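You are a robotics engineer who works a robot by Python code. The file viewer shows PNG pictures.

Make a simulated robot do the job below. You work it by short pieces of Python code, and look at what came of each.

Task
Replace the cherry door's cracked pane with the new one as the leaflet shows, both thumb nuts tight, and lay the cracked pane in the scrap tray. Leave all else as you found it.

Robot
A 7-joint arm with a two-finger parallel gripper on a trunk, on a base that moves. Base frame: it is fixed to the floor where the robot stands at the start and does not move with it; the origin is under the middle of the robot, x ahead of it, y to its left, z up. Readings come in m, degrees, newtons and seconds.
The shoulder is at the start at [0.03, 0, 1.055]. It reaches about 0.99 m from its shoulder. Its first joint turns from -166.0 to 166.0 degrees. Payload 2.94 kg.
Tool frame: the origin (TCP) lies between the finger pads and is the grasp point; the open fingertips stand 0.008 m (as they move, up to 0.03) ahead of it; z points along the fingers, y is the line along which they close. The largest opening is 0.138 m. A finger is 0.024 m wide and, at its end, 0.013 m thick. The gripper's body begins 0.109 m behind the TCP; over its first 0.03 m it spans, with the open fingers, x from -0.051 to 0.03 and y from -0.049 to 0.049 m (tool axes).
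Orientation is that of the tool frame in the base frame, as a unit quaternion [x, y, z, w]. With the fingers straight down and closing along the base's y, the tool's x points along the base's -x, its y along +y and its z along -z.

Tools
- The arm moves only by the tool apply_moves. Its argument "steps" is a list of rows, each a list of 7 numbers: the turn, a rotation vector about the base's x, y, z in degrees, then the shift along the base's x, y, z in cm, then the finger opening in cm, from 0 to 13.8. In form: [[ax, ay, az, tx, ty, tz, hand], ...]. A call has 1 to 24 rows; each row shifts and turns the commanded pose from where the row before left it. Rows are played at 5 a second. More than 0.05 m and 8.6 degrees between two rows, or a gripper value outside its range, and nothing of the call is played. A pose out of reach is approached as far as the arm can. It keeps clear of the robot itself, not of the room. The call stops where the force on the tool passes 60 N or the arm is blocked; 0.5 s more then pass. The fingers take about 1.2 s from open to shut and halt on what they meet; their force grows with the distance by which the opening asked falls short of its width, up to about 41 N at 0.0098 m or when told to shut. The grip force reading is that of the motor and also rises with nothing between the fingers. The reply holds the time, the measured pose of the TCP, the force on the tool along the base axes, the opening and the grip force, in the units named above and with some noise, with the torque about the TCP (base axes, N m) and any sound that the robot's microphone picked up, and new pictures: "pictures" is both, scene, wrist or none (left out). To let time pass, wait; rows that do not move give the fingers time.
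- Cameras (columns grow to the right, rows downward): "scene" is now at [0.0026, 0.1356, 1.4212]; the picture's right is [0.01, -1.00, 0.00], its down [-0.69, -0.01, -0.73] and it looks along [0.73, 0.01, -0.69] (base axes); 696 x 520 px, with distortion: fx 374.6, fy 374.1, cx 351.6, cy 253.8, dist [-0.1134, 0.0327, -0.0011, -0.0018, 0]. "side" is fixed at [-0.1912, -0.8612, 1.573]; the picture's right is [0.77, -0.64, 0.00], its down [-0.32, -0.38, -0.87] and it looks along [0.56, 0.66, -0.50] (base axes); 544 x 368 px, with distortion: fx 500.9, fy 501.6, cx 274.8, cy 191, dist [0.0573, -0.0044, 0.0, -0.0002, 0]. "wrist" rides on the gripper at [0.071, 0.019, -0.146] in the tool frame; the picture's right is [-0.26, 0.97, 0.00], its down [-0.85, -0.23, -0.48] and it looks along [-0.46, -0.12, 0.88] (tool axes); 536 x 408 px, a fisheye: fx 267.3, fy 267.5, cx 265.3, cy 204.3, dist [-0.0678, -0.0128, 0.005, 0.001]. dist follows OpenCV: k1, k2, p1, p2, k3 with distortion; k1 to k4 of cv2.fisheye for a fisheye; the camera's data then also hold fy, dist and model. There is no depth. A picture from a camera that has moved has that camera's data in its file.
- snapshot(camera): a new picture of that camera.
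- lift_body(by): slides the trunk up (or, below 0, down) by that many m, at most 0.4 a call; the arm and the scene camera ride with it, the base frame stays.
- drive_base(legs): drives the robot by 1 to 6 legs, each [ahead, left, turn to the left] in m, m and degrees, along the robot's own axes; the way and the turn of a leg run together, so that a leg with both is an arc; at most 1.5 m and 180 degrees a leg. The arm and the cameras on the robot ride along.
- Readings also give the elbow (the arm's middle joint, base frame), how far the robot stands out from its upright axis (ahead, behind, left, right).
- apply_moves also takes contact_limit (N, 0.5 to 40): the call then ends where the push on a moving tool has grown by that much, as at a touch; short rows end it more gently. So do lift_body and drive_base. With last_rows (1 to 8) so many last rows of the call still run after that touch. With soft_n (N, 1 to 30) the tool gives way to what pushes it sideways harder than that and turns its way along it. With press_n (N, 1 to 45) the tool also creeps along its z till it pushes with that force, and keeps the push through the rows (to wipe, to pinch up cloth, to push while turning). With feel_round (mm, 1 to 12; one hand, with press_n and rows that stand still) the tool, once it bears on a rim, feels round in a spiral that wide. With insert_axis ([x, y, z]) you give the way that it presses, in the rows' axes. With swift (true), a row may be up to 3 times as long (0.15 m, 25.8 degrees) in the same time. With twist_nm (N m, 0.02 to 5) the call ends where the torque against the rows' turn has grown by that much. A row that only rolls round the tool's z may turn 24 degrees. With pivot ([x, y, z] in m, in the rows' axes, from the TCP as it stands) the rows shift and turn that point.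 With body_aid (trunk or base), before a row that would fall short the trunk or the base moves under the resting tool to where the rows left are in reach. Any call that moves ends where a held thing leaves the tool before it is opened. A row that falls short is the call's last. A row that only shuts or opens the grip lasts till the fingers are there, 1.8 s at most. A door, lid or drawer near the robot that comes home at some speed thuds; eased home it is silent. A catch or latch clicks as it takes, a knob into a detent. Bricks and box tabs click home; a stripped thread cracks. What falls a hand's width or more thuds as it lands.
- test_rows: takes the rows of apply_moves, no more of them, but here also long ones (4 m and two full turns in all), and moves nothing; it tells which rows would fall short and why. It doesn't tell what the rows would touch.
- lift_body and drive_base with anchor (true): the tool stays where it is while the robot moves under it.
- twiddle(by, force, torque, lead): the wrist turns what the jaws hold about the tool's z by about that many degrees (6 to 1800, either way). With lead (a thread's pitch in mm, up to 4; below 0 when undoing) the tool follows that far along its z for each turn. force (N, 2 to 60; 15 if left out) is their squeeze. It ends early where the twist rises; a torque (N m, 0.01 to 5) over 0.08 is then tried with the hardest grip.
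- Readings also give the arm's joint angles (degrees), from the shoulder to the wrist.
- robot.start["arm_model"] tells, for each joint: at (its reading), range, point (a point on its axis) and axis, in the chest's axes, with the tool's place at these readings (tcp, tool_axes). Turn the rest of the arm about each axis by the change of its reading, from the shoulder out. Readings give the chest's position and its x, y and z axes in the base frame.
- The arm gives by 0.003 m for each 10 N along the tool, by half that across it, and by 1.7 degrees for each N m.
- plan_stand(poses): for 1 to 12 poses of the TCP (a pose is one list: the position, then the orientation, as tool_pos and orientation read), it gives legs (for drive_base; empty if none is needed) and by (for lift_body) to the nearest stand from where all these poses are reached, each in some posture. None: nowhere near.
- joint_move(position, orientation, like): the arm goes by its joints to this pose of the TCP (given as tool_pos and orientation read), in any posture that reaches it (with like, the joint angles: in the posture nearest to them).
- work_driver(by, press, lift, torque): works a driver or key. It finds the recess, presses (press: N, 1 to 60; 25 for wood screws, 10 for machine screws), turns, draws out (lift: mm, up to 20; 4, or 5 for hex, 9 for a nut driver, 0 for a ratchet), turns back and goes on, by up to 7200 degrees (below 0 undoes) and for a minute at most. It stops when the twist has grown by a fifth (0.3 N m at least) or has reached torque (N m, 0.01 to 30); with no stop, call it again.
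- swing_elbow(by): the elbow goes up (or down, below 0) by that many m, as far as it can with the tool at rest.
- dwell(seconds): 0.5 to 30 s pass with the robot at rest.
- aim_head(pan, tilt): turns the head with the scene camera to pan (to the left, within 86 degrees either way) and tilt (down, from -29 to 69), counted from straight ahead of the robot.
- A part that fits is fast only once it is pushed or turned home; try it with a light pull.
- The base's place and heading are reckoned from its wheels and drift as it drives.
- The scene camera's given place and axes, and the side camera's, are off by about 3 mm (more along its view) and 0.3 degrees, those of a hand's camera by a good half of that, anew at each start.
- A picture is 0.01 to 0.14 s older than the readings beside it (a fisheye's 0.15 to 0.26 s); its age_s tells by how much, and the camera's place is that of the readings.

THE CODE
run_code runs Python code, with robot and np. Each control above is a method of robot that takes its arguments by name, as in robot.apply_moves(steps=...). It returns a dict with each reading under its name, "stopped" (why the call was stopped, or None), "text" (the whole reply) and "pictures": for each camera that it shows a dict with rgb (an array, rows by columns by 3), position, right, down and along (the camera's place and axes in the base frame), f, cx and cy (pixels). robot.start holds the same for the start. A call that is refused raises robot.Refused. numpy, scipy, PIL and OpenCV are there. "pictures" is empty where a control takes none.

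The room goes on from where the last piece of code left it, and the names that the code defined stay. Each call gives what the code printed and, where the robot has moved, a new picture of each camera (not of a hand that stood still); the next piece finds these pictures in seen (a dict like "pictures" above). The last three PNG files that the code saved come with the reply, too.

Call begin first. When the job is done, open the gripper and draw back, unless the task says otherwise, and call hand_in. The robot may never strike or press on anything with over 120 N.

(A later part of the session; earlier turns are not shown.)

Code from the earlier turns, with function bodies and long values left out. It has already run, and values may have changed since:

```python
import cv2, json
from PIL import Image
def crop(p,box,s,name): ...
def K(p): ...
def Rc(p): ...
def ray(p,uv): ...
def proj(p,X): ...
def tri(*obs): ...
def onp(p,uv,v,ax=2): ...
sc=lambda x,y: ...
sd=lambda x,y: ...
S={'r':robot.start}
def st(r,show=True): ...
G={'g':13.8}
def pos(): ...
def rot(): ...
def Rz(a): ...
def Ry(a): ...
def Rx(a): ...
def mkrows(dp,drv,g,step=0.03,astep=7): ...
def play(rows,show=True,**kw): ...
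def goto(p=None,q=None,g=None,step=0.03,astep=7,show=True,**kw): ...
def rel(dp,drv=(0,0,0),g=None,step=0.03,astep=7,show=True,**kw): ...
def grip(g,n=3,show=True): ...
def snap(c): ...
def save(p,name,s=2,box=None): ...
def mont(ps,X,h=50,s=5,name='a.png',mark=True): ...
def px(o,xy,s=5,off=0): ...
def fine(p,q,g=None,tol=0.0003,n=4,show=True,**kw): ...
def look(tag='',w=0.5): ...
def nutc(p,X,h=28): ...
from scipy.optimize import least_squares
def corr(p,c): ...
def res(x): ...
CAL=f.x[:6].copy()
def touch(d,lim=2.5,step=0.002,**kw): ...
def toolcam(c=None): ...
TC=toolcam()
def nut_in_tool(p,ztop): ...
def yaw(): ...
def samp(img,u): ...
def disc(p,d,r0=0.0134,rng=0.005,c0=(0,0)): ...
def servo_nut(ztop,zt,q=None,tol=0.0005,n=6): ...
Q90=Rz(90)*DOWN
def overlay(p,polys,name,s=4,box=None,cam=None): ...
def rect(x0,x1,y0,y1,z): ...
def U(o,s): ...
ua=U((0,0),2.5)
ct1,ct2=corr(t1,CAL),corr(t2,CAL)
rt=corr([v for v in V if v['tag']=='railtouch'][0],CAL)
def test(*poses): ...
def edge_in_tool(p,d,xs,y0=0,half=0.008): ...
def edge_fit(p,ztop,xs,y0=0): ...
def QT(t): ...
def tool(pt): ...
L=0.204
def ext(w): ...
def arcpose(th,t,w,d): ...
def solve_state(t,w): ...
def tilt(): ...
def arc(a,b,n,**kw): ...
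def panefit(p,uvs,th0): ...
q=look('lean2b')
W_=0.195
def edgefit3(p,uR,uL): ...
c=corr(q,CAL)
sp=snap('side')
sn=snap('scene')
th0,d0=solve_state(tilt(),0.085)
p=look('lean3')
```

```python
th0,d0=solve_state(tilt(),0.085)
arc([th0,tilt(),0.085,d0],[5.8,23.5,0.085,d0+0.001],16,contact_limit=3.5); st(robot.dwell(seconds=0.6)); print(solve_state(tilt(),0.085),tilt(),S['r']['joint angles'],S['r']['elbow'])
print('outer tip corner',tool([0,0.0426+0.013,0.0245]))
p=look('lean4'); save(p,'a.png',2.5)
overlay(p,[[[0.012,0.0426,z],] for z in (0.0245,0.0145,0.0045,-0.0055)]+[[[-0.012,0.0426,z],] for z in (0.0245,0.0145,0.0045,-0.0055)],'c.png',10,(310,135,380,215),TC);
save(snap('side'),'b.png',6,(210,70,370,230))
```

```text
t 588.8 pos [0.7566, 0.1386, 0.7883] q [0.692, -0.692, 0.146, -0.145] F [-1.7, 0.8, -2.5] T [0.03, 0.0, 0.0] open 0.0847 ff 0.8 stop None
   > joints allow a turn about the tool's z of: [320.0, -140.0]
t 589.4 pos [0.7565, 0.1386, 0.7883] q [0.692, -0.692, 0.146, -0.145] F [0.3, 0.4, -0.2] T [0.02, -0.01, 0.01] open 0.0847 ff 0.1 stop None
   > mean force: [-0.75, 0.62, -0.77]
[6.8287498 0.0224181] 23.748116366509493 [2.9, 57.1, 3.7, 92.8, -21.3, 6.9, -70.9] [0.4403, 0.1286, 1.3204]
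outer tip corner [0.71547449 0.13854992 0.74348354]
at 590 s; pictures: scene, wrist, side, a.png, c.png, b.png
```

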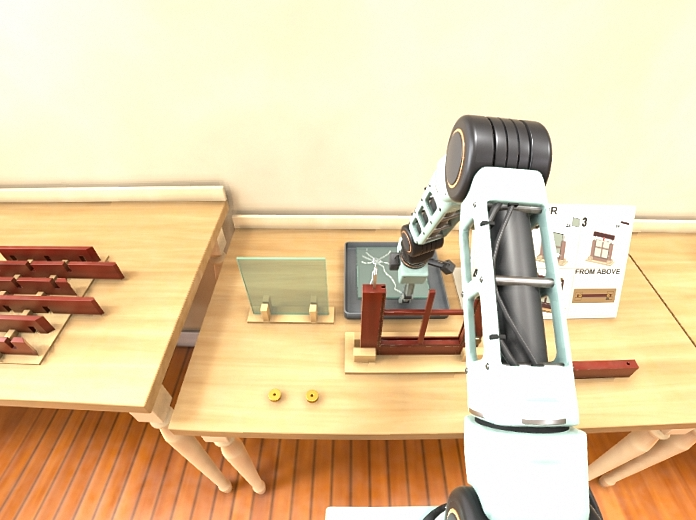

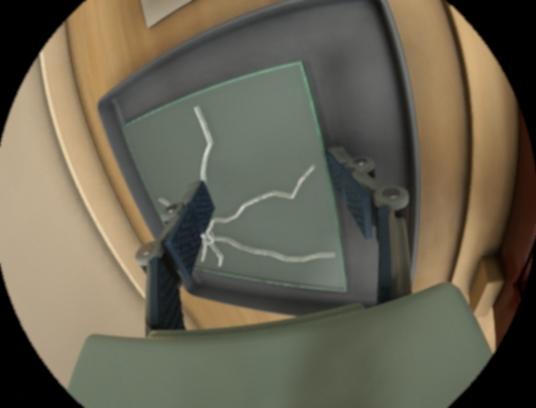

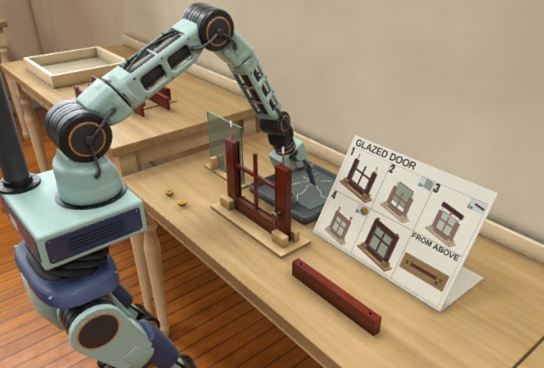

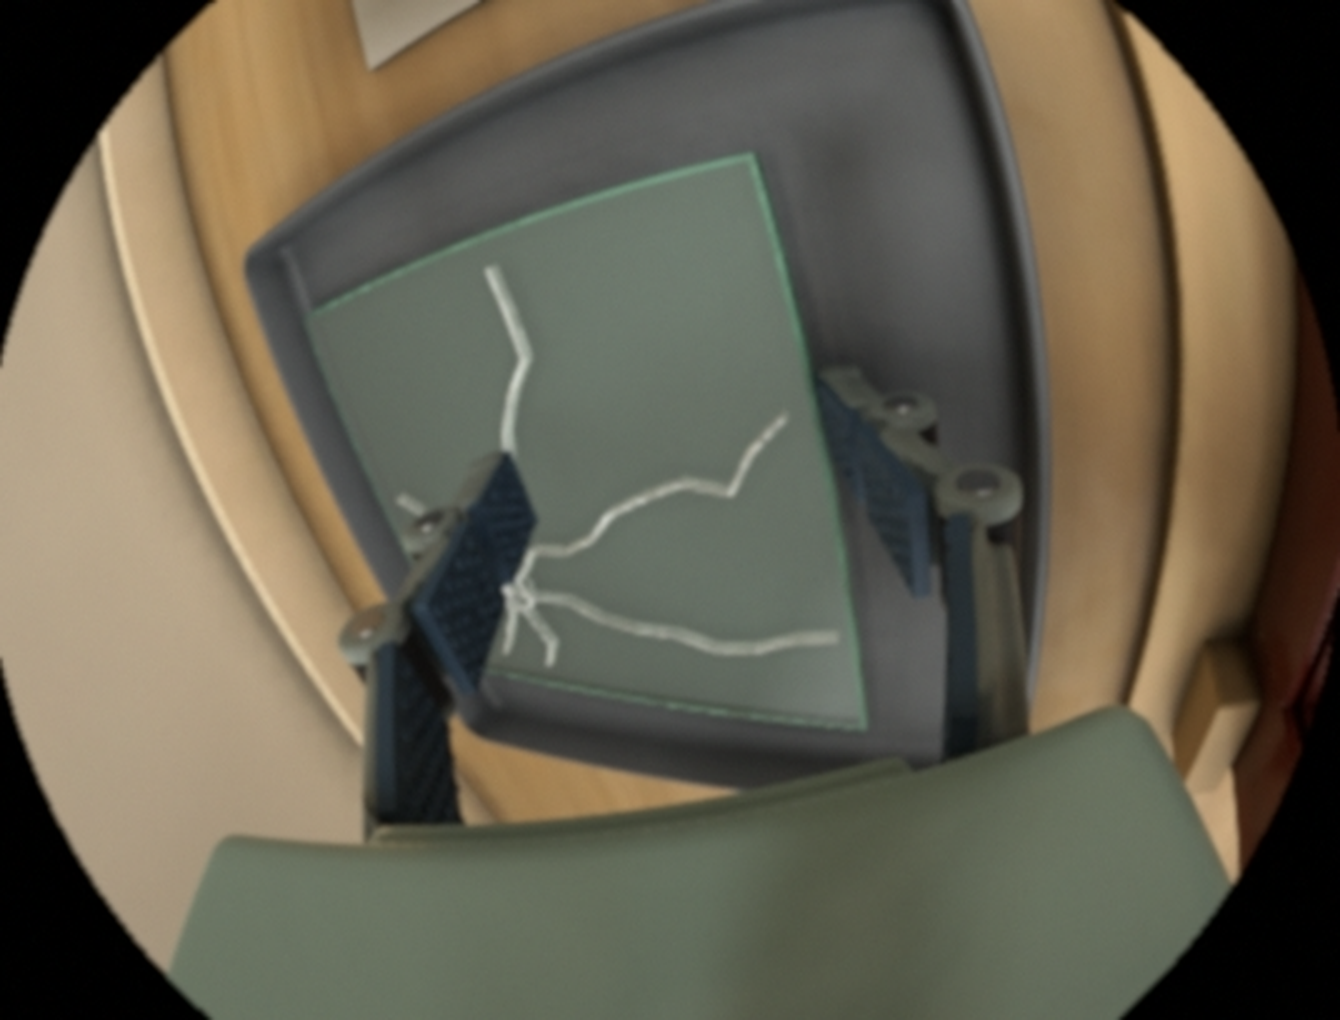

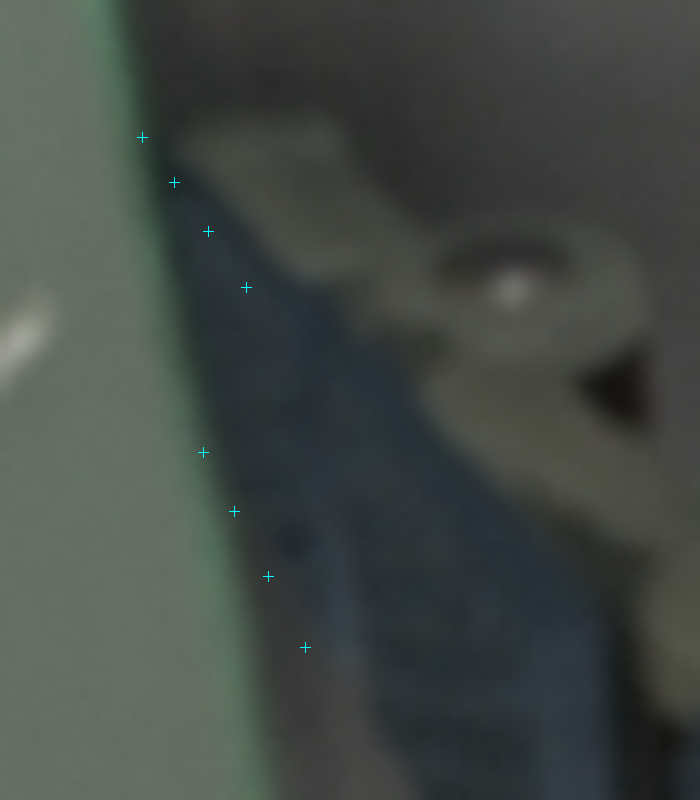

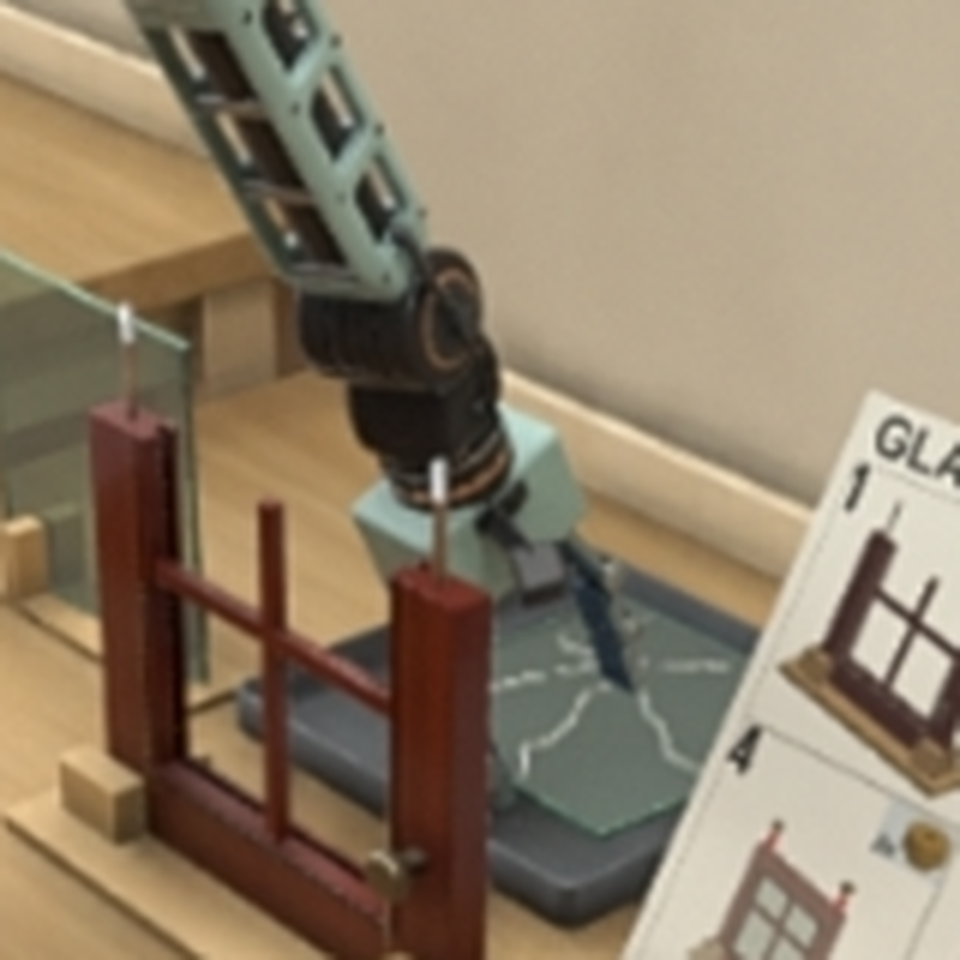

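```python
touch([-0.003,0,0.0012],lim=4,step=0.001,show=False)
touch([-0.012,0,0.0005],lim=4,step=0.001); st(robot.dwell(seconds=0.6))
p=look('laid'); save(p,'b.png',2)
rel([0,0,0.04],step=0.008)
goto([0.77,0.15,0.93],QT(15),step=0.02)
p=look('tray after'); save(p,'a.png',2.5); TA=p
```

```text
t 594.7 pos [0.7416, 0.1393, 0.7903] q [0.692, -0.692, 0.146, -0.146] F [0.1, 0.8, 0.2] T [-0.02, -0.03, 0.01] open 0.0847 ff 0.1 stop None
   > joints allow a turn about the tool's z of: [330.0, -150.0]
t 595.3 pos [0.7418, 0.1392, 0.7899] q [0.693, -0.692, 0.145, -0.145] F [-0.7, -0.4, 0.3] T [-0.05, 0.01, 0.01] open 0.0847 ff 0.2 stop None
   > mean force: [-0.14, 0.0, 0.11]
t 597.7 pos [0.7401, 0.1403, 0.8317] q [0.693, -0.692, 0.145, -0.145] F [-0.6, 0.7, 0.3] T [0.0, 0.03, 0.01] open 0.0847 ff 0.0 stop None
   > joints allow a turn about the tool's z of: [320.0, -140.0]
t 599.3 pos [0.7709, 0.1502, 0.9282] q [-0.7, 0.701, -0.093, 0.095] F [0.1, 0.4, 0.3] T [0.0, 0.0, -0.03] open 0.0847 ff 0.1 stop None
   > joints allow a turn about the tool's z of: [300.0, -120.0]
at 600 s; pictures: scene, wrist, side, b.png, a.png
```

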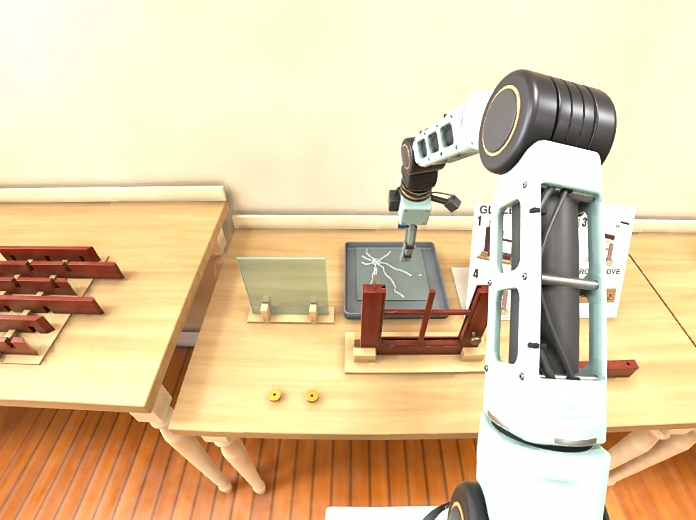

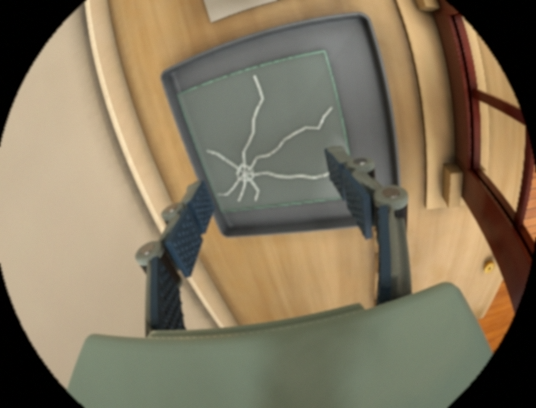

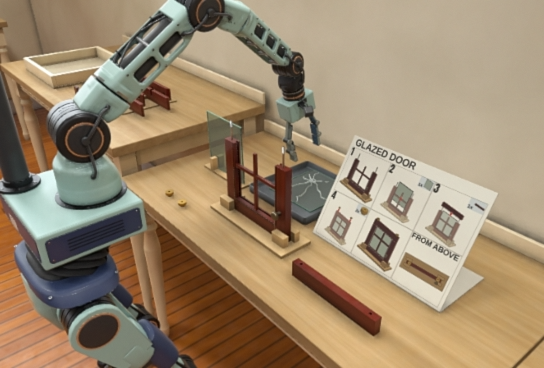

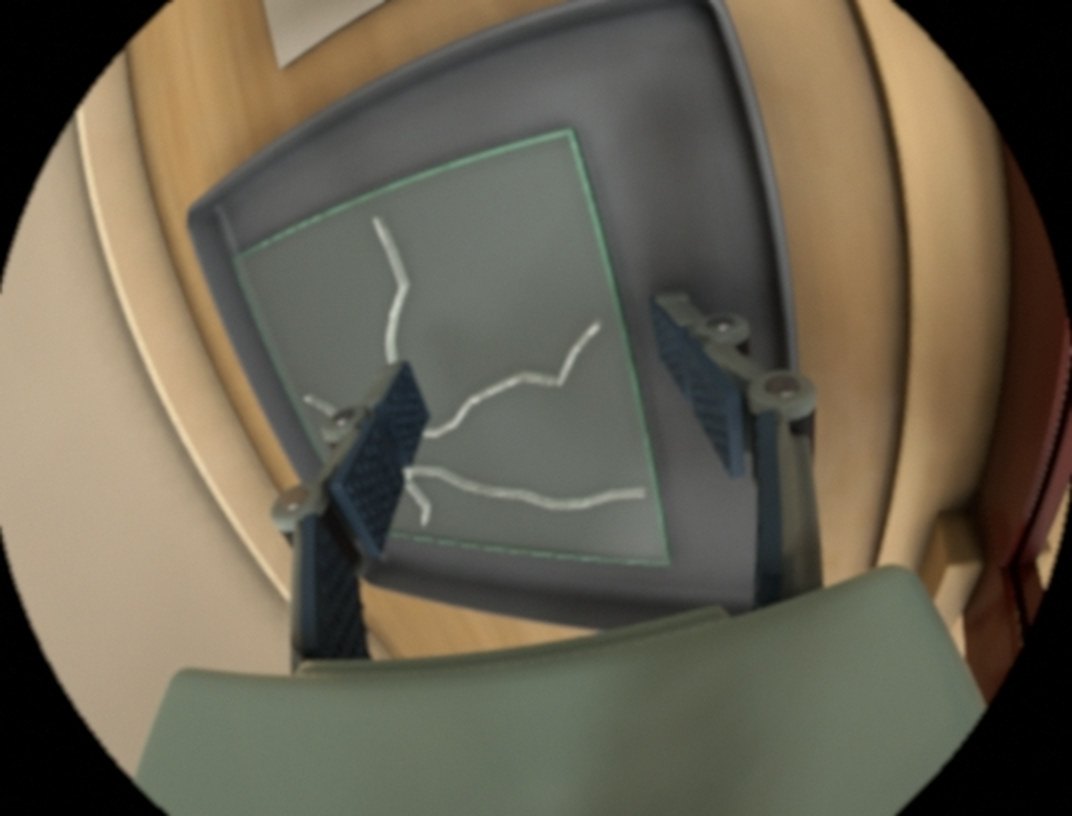

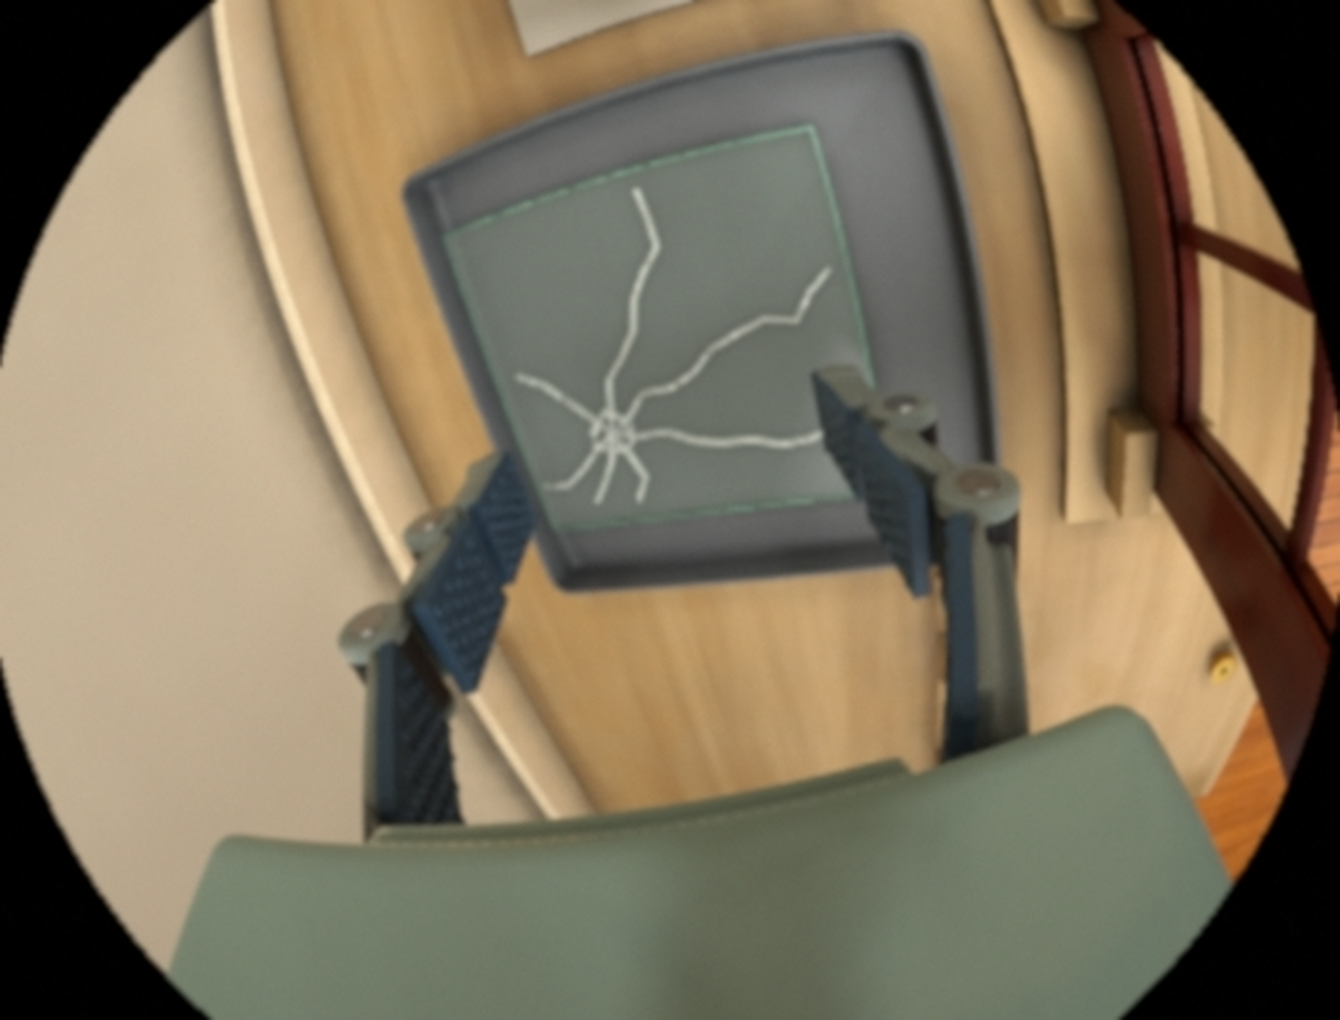

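```python
c=corr(TA,CAL)
near=onp(c,ua(977,250),0.765); far=onp(c,ua(468,380),0.765); print('near',near,'far',far,'right',onp(c,ua(660,76),0.765),'pane near edge',onp(c,ua(843,260),0.747))
shift=near[0]-0.6465; print('shift',shift)
G['g']=0
xin=near[0]+0.003+0.028
goto([xin-0.004,0.165,0.88],QT(8),g=0,step=0.012,show=False); goto([xin-0.004,0.165,0.805],QT(8),step=0.012,show=False)
touch([0,0,0.778-pos()[2]],lim=2.5,step=0.003)
p=look('hook'); save(p,'a.png',2.5); print(tool([0,0.013,0.026]))
```

```text
near [0.6631 0.1324 0.765 ] far [0.9347 0.1511 0.765 ] right [0.7837 0.0267 0.765 ] pane near edge [0.7267 0.1332 0.747 ]
shift 0.01660000000000006
t 606.4 pos [0.6908, 0.1665, 0.7782] q [0.706, -0.705, 0.048, -0.049] F [0.3, 0.6, 0.4] T [0.01, 0.01, 0.04] open 0.0 ff 29.1 stop None
   > joints allow a turn about the tool's z of: [310.0, -130.0]
[0.68138024 0.16642212 0.75106563]
at 607 s; pictures: scene, wrist, side, a.png
```

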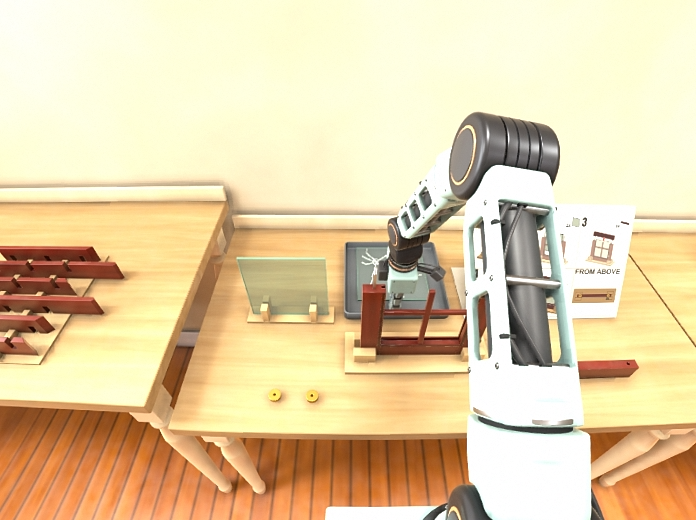

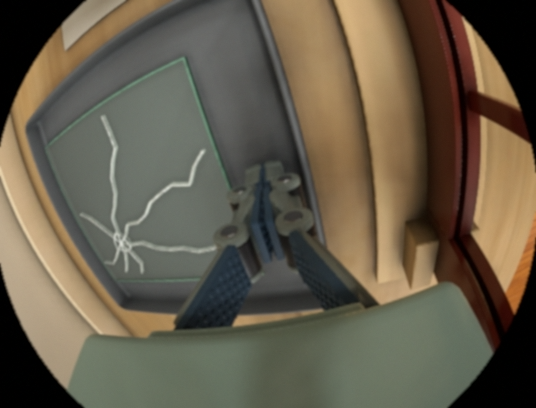

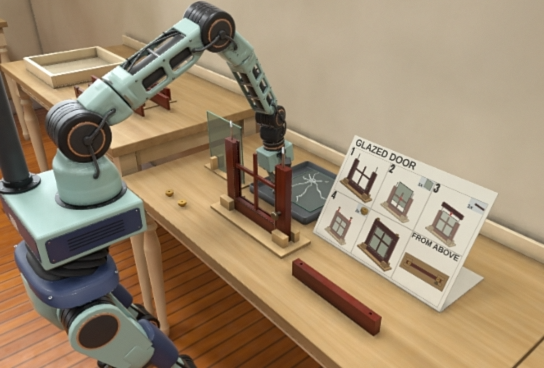

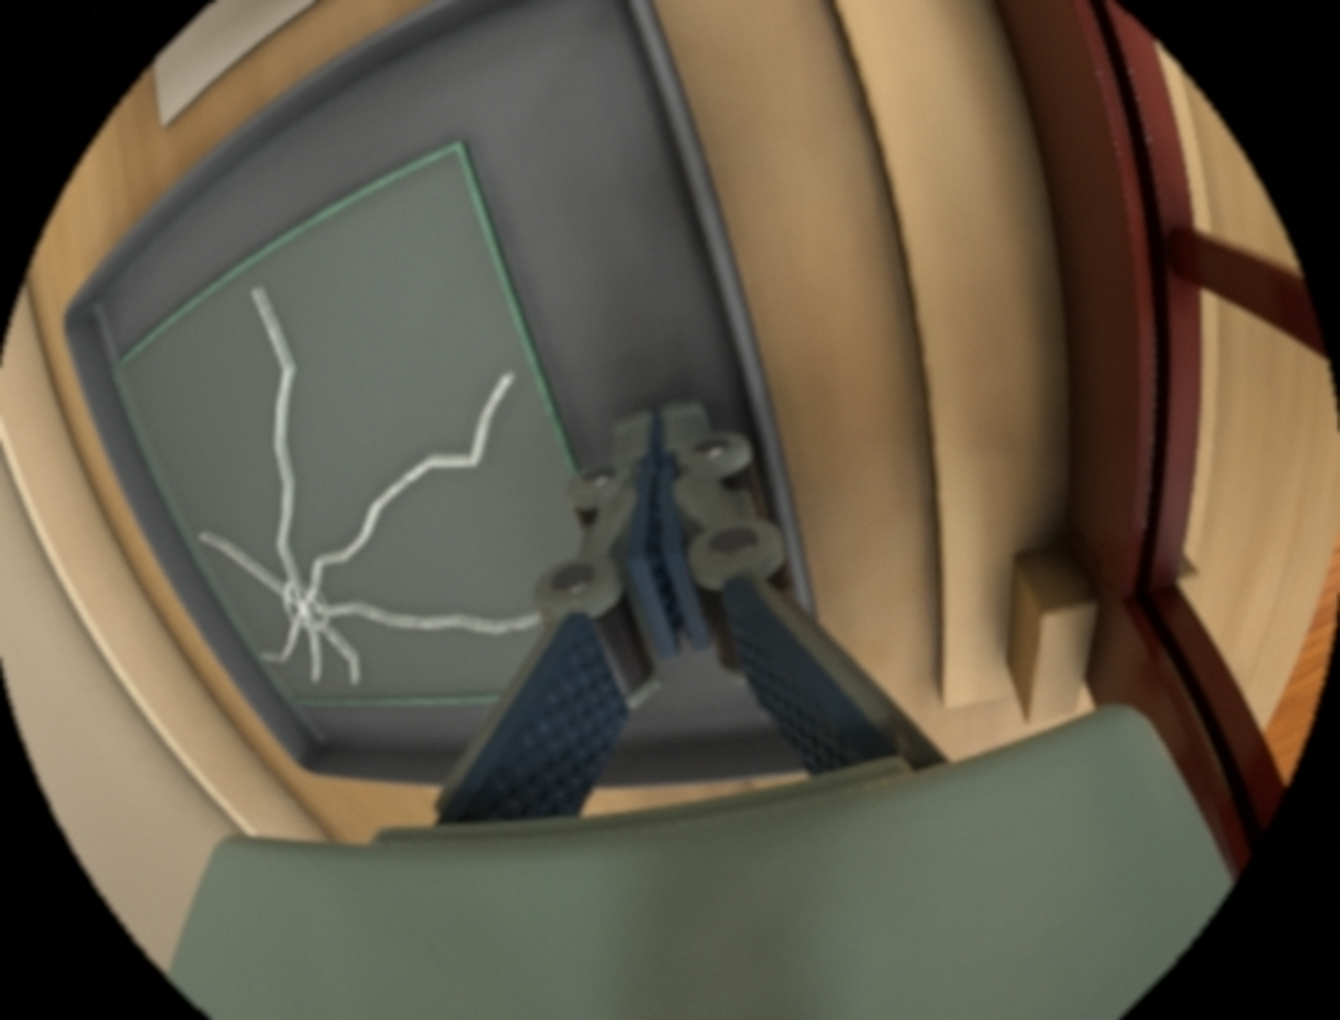

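```python
goto([0.693,0.163,0.778],Q90,astep=2,show=False)
r=touch([-0.027,0,0],lim=7,step=0.0015); st(robot.dwell(seconds=0.5))
rel([0.008,0,0.002],step=0.004,show=False); rel([0.0,0,0.04],step=0.01,show=False)
goto([0.72,0.16,0.93],QT(6),g=0,step=0.02,show=False)
p=look('tray back'); save(p,'a.png',2.5)
overlay(p,[rect(0.6465,0.9189,0.0271,0.3016,0.765)],'a.png',2.5,None,corr(p,CAL));
goto([0.68,0.16,1.10],Q90,g=6)
```

```text
t 612.4 pos [0.6658, 0.1644, 0.7788] q [0.707, -0.707, 0.003, 0.0] F [2.9, 0.4, 0.3] T [0.01, 0.03, -0.02] open 0.0 ff 29.3 stop None
   > joints allow a turn about the tool's z of: [300.0, -120.0]
t 613.0 pos [0.6654, 0.1643, 0.7789] q [0.707, -0.707, 0.003, 0.0] F [2.2, 0.2, -0.3] T [-0.02, -0.01, -0.01] open 0.0 ff 29.4 stop None
   > mean force: [1.84, 0.33, 0.35]
t 619.5 pos [0.6804, 0.1623, 1.1023] q [-0.706, 0.708, -0.001, 0.004] F [0.2, -0.4, -0.4] T [0.0, 0.01, 0.03] open 0.0601 ff 0.1 stop None
   > joints allow a turn about the tool's z of: [290.0, -110.0]
at 619 s; pictures: scene, wrist, side, a.png
```

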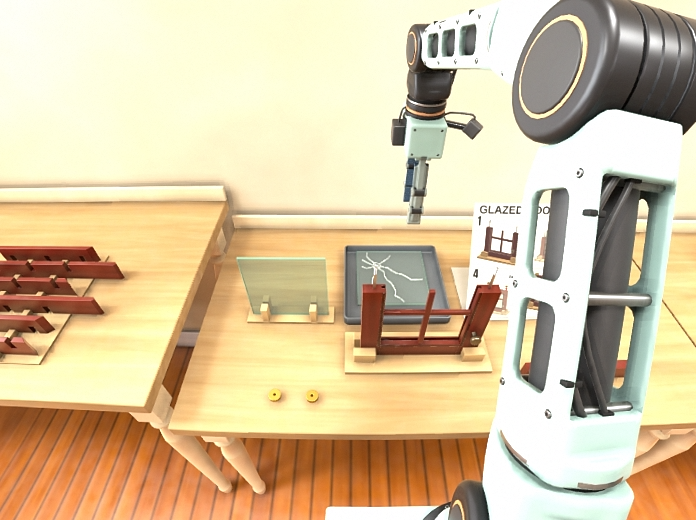

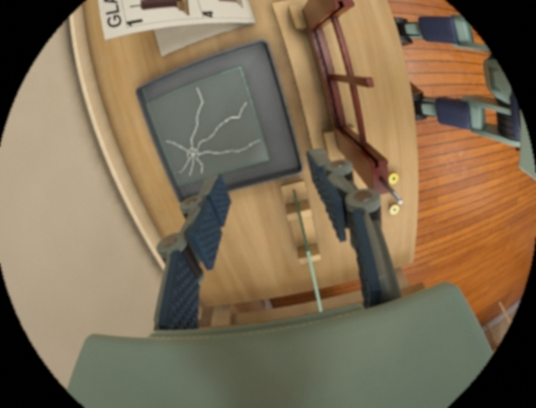

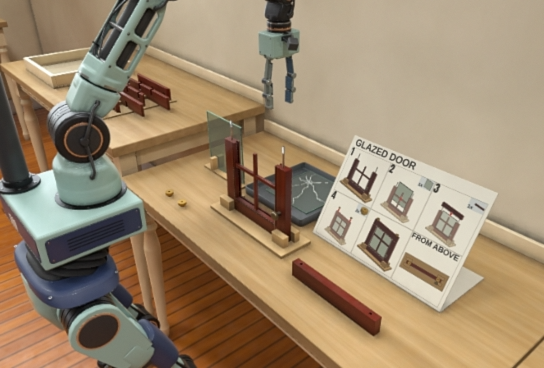

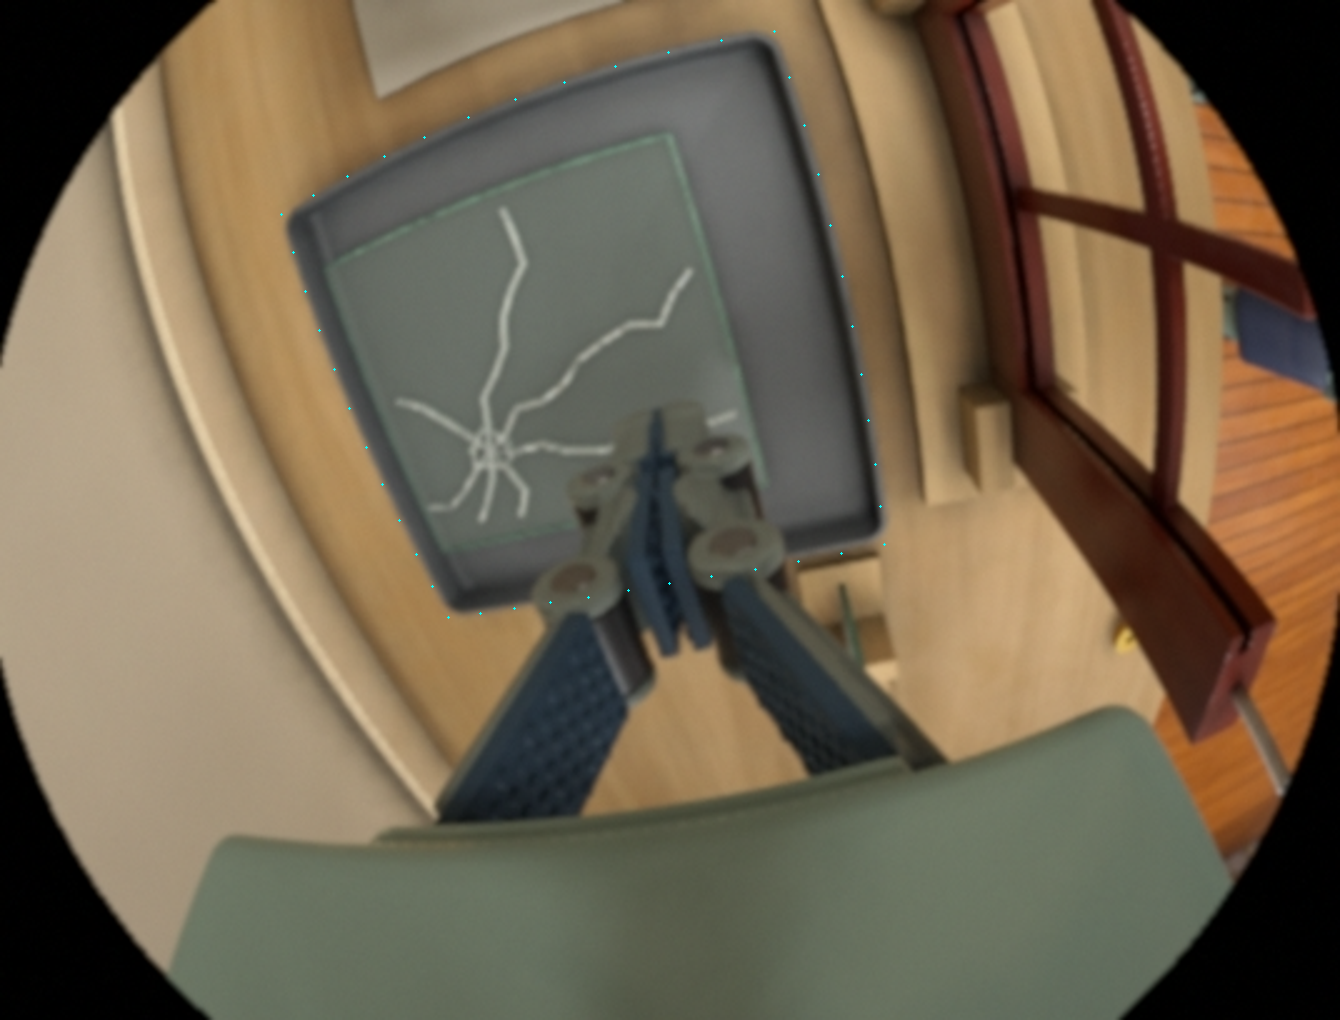

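```python
goto([0.587,0.097,1.09],Q90,g=8,show=False); goto([0.587,0.097,1.00],Q90,show=False)
gR=look('grooveR'); goto([0.587,0.097,1.09],Q90,show=False)
goto([0.587,0.290,1.09],Q90,show=False); goto([0.587,0.290,1.00],Q90,show=False)
gL=look('grooveL'); goto([0.587,0.30,1.09],Q90)
def ortho(p,c,z,half=(0.02,0.035),res=0.0001,grid=0.005,gain=1.0):
    xs=np.arange(c[0]+half[0],c[0]-half[0],-res); ys=np.arange(c[1]+half[1],c[1]-half[1],-res)
    X,Y=np.meshgrid(xs,ys,indexing='ij')
    u=proj(p,np.c_[X.ravel(),Y.ravel(),np.full(X.size,z)]).reshape(*X.shape,2).astype(np.float32)
    im=cv2.remap(p['rgb'],u[...,0],u[...,1],cv2.INTER_CUBIC); im=np.clip(im*float(gain),0,255).astype(np.uint8)
    for gx in np.arange(np.ceil(xs[-1]/grid),np.floor(xs[0]/grid)+1)*grid:
        i=int(round((xs[0]-gx)/res)); cv2.putText(im,'%d'%round(gx*1000),(2,i+4),0,0.4,(0,255,255))
        for gy in np.arange(np.ceil(ys[-1]/grid),np.floor(ys[0]/grid)+1)*grid:
            j=int(round((ys[0]-gy)/res)); cv2.circle(im,(j,i),1,(0,255,255),-1)
    for gy in np.arange(np.ceil(ys[-1]/grid),np.floor(ys[0]/grid)+1)*grid:
        j=int(round((ys[0]-gy)/res)); cv2.putText(im,'%d'%round(gy*1000),(j-12,12),0,0.4,(0,255,255))
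    return im
Image.fromarray(np.hstack([ortho(corr(gL,CAL),(0.565,0.23),0.977,gain=1.6),ortho(corr(gR,CAL),(0.565,0.012),0.977,gain=1.6)])).save('a.png')
```

```text
t 628.9 pos [0.5864, 0.2999, 1.0894] q [0.707, -0.707, 0.001, -0.001] F [-0.5, 0.8, 0.3] T [-0.03, 0.04, -0.02] open 0.08 ff 0.1 stop None
   > joints allow a turn about the tool's z of: [250.0, -150.0]
at 629 s; pictures: scene, wrist, side, a.png
```

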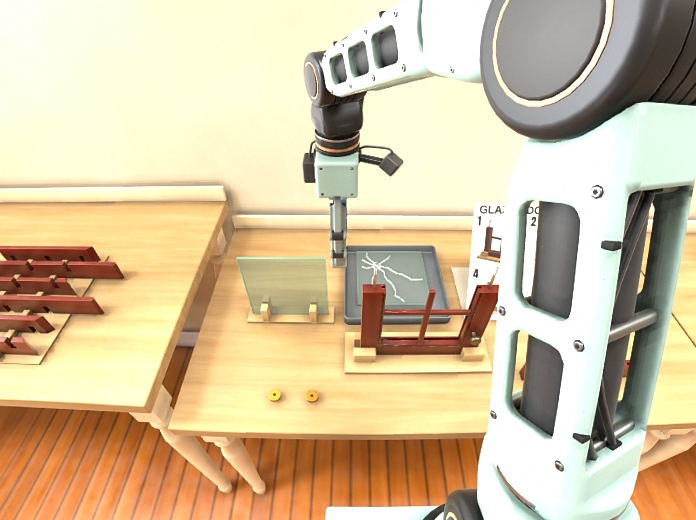

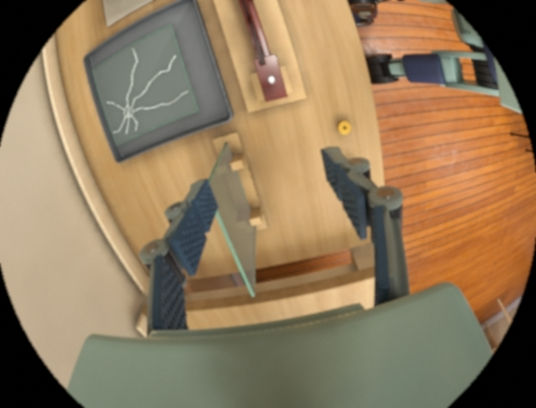

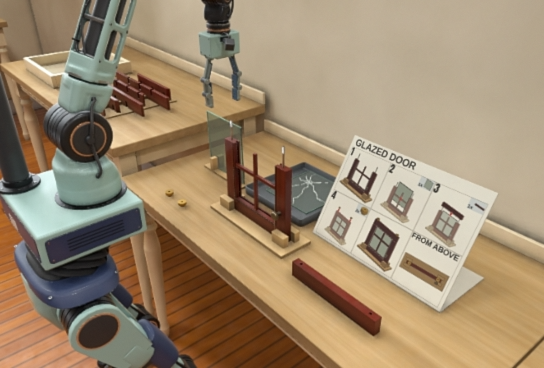

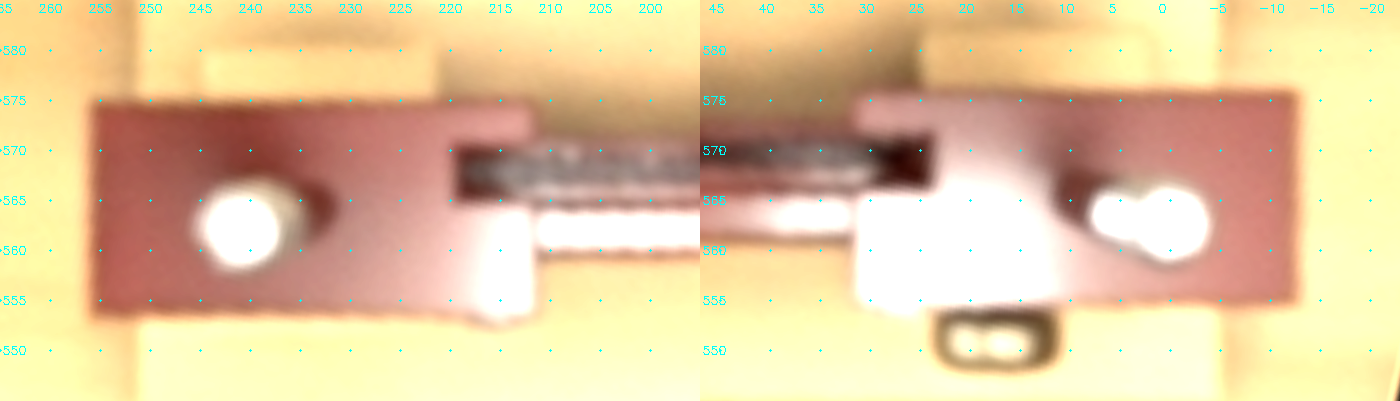

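```python
goto([0.669,0.432,1.07],Q90,g=4,show=False); n1=look('new1')
goto([0.669,0.432,1.00],Q90); n2=look('new2')
a=np.array(Image.fromarray(n1['rgb']).crop((200,20,340,320)).resize((560,1200),Image.BICUBIC)); b=np.array(Image.fromarray(n2['rgb']).crop((200,20,340,320)).resize((560,1200),Image.BICUBIC))
Image.fromarray(np.hstack([a,b])).save('a.png')
for p in (n1,n2): edge_fit(p,0.951,np.arange(-0.08,0.081,0.02)); print(p['tcp'])
```

```text
t 632.7 pos [0.6671, 0.4326, 0.998] q [0.708, -0.707, 0.003, 0.001] F [-0.1, 0.3, 0.5] T [0.01, -0.04, -0.01] open 0.0397 ff 0.1 stop None
   > joints allow a turn about the tool's z of: [250.0, -130.0]
  edge y mm [-0.4 -0.1  0.1  0.1 -0.1  0.1  0.3  0.2  0.2] peak [0.05  0.053 0.056 0.06  0.068 0.071 0.07  0.067 0.061] -> off 0.04 angle 0.19
[0.6711 0.4311 1.0712]
  edge y mm [-3.4 -3.2 -3.1 -3.1 -3.  -3.  -3.  -2.9 -2.9] peak [0.064 0.068 0.064 0.067 0.072 0.088 0.085 0.08  0.071] -> off -3.07 angle 0.15
[0.6672 0.4323 0.998 ]
at 634 s; pictures: scene, wrist, side, a.png
```

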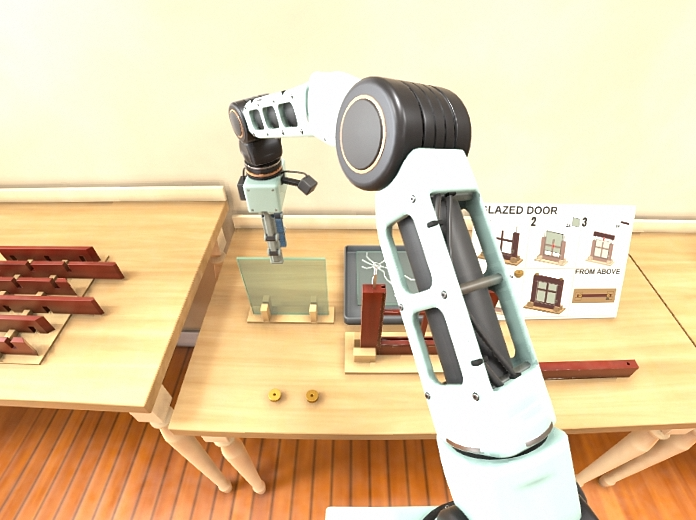

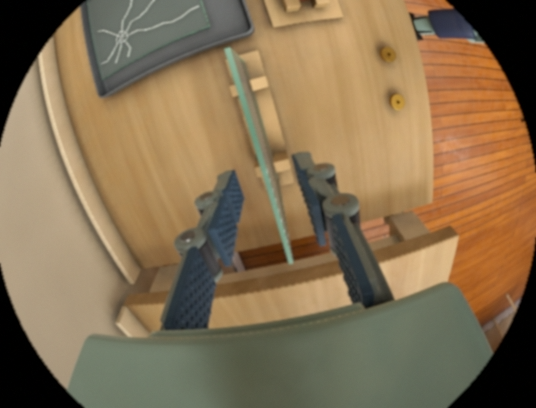

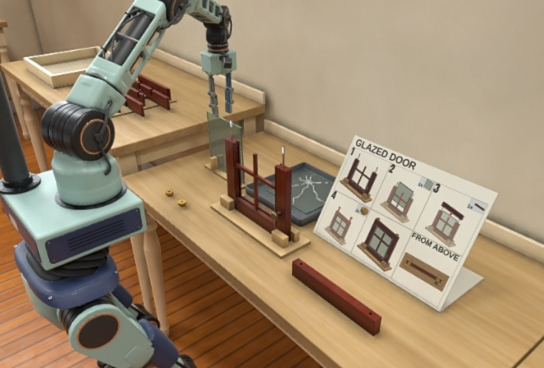

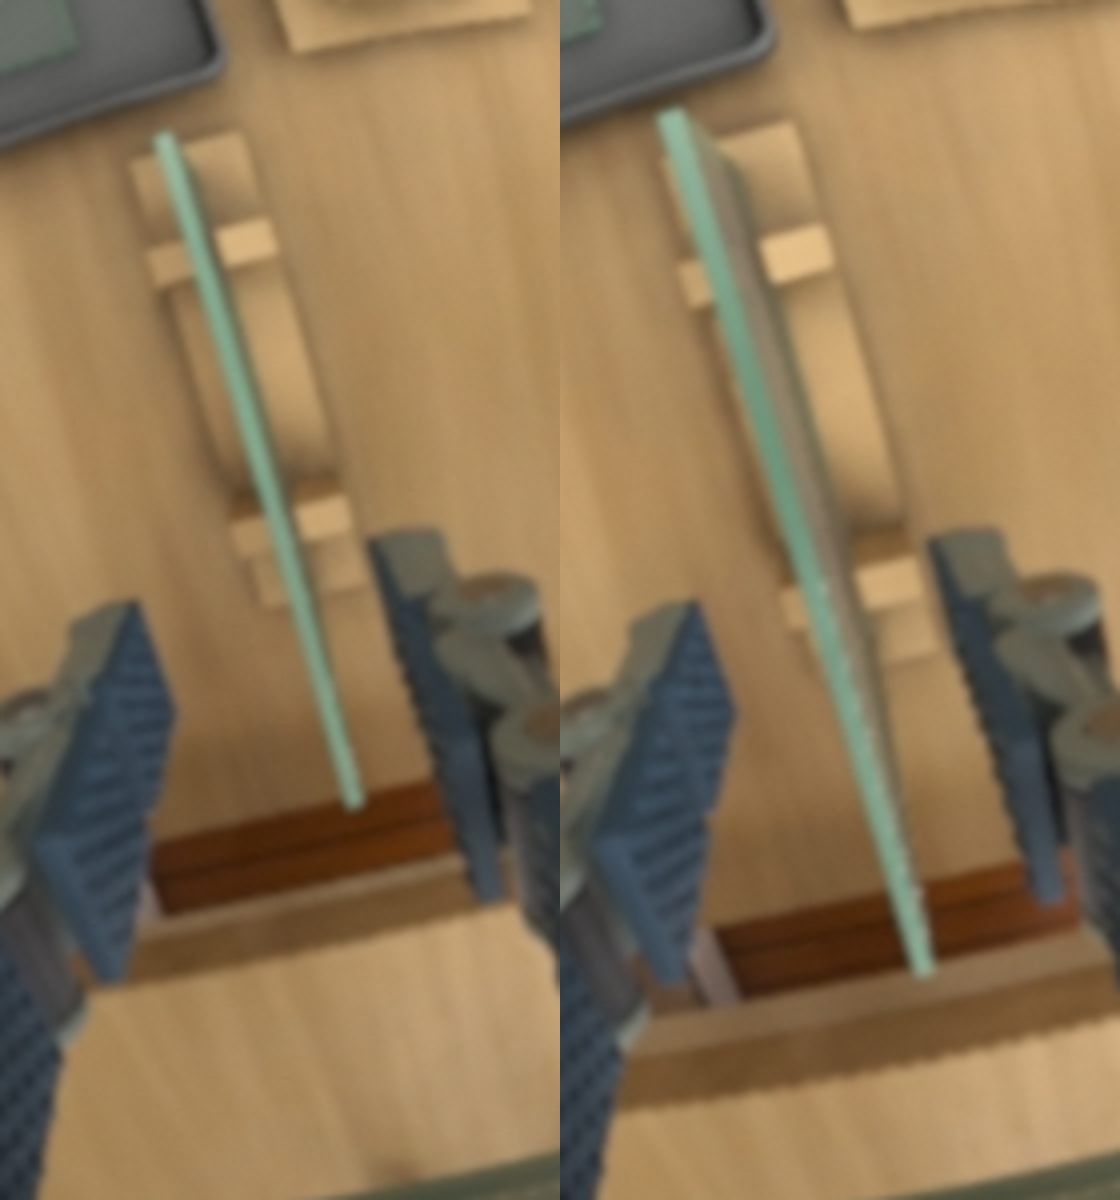

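```python
un=U((200,20),4)
e1=edgefit3(n1,un(163,132),un(354,808)); e2=edgefit3(n2,un(670-560,111),un(926-560,974))
for p,e in ((n1,e1),(n2,e2)): print(p['tcp']+p['q'].apply(e[:3]))
cn1,cn2=corr(n1,CAL),corr(n2,CAL)
print(tri((cn1,un(163,132)),(cn2,un(110,111)),(ct1,ua(704,436)),(rt,ua(1133,483))),tri((cn1,un(354,808)),(cn2,un(366,974)),(ct1,ua(774,718))))
print('bottom R front',onp(cn2,un(742-560,170),0.747), 'post inner', onp(cn2,un(762-560,240),0.79), onp(cn1,un(217,232),0.79),onp(cn1,un(183,245),0.79))
sp=snap('scene'); save(sp,'a.png',9,(225,235,345,330))
```

```text
edge in tool [ 1.000e-03 -1.000e-04  1.171e-01  5.200e-03]
edge in tool [ 0.0002 -0.0027  0.045   0.0016]
[0.6710591  0.43061119 0.95414062]
[0.67004095 0.43185794 0.95301539]
(array([0.6693, 0.3342, 0.9529]), [0.0015, 0.0005, 0.0009, 0.0014]) (array([0.6708, 0.5319, 0.9486]), [0.0015, 0.0017, 0.0002])
bottom R front [0.6723 0.3349 0.747 ] post inner [0.6701 0.3635 0.79  ] [0.6726 0.3642 0.79  ] [0.6868 0.3656 0.79  ]
at 634 s; pictures: a.png
```

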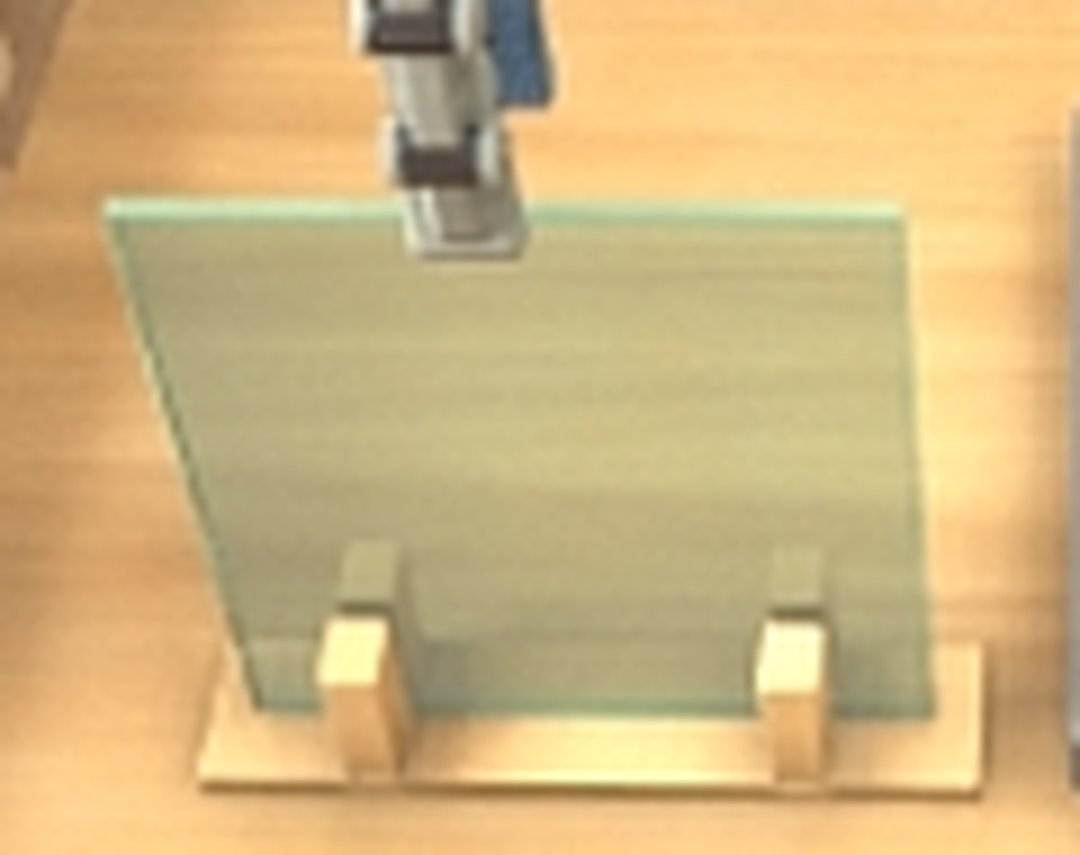

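```python
QN=Rz(0.1)*Q90
goto([0.6735,0.4315,0.99],QN,g=3.0,show=False)
touch([0,0,0.9655-pos()[2]],lim=3,step=0.003)
p=look('new around'); edge_fit(p,0.952,np.array([-0.08,-0.06,-0.04,0.03,0.05,0.07]),0.003); print(pos(),yaw(),tilt())
save(p,'a.png',4,(200,20,340,320))
```

```text
t 636.9 pos [0.6753, 0.4314, 0.9649] q [0.708, -0.706, -0.003, 0.002] F [0.3, 0.0, -0.2] T [0.0, -0.03, 0.0] open 0.03 ff 0.5 stop None
   > joints allow a turn about the tool's z of: [250.0, -130.0]
  edge y mm [3.1 3.2 3.3 3.3 3.3 3.4] peak [0.055 0.065 0.071 0.095 0.094 0.081] -> off 3.25 angle 0.09
[0.6752 0.4315 0.9652] 89.99982806142377 -0.24312187637899343
at 638 s; pictures: scene, wrist, side, a.png
```

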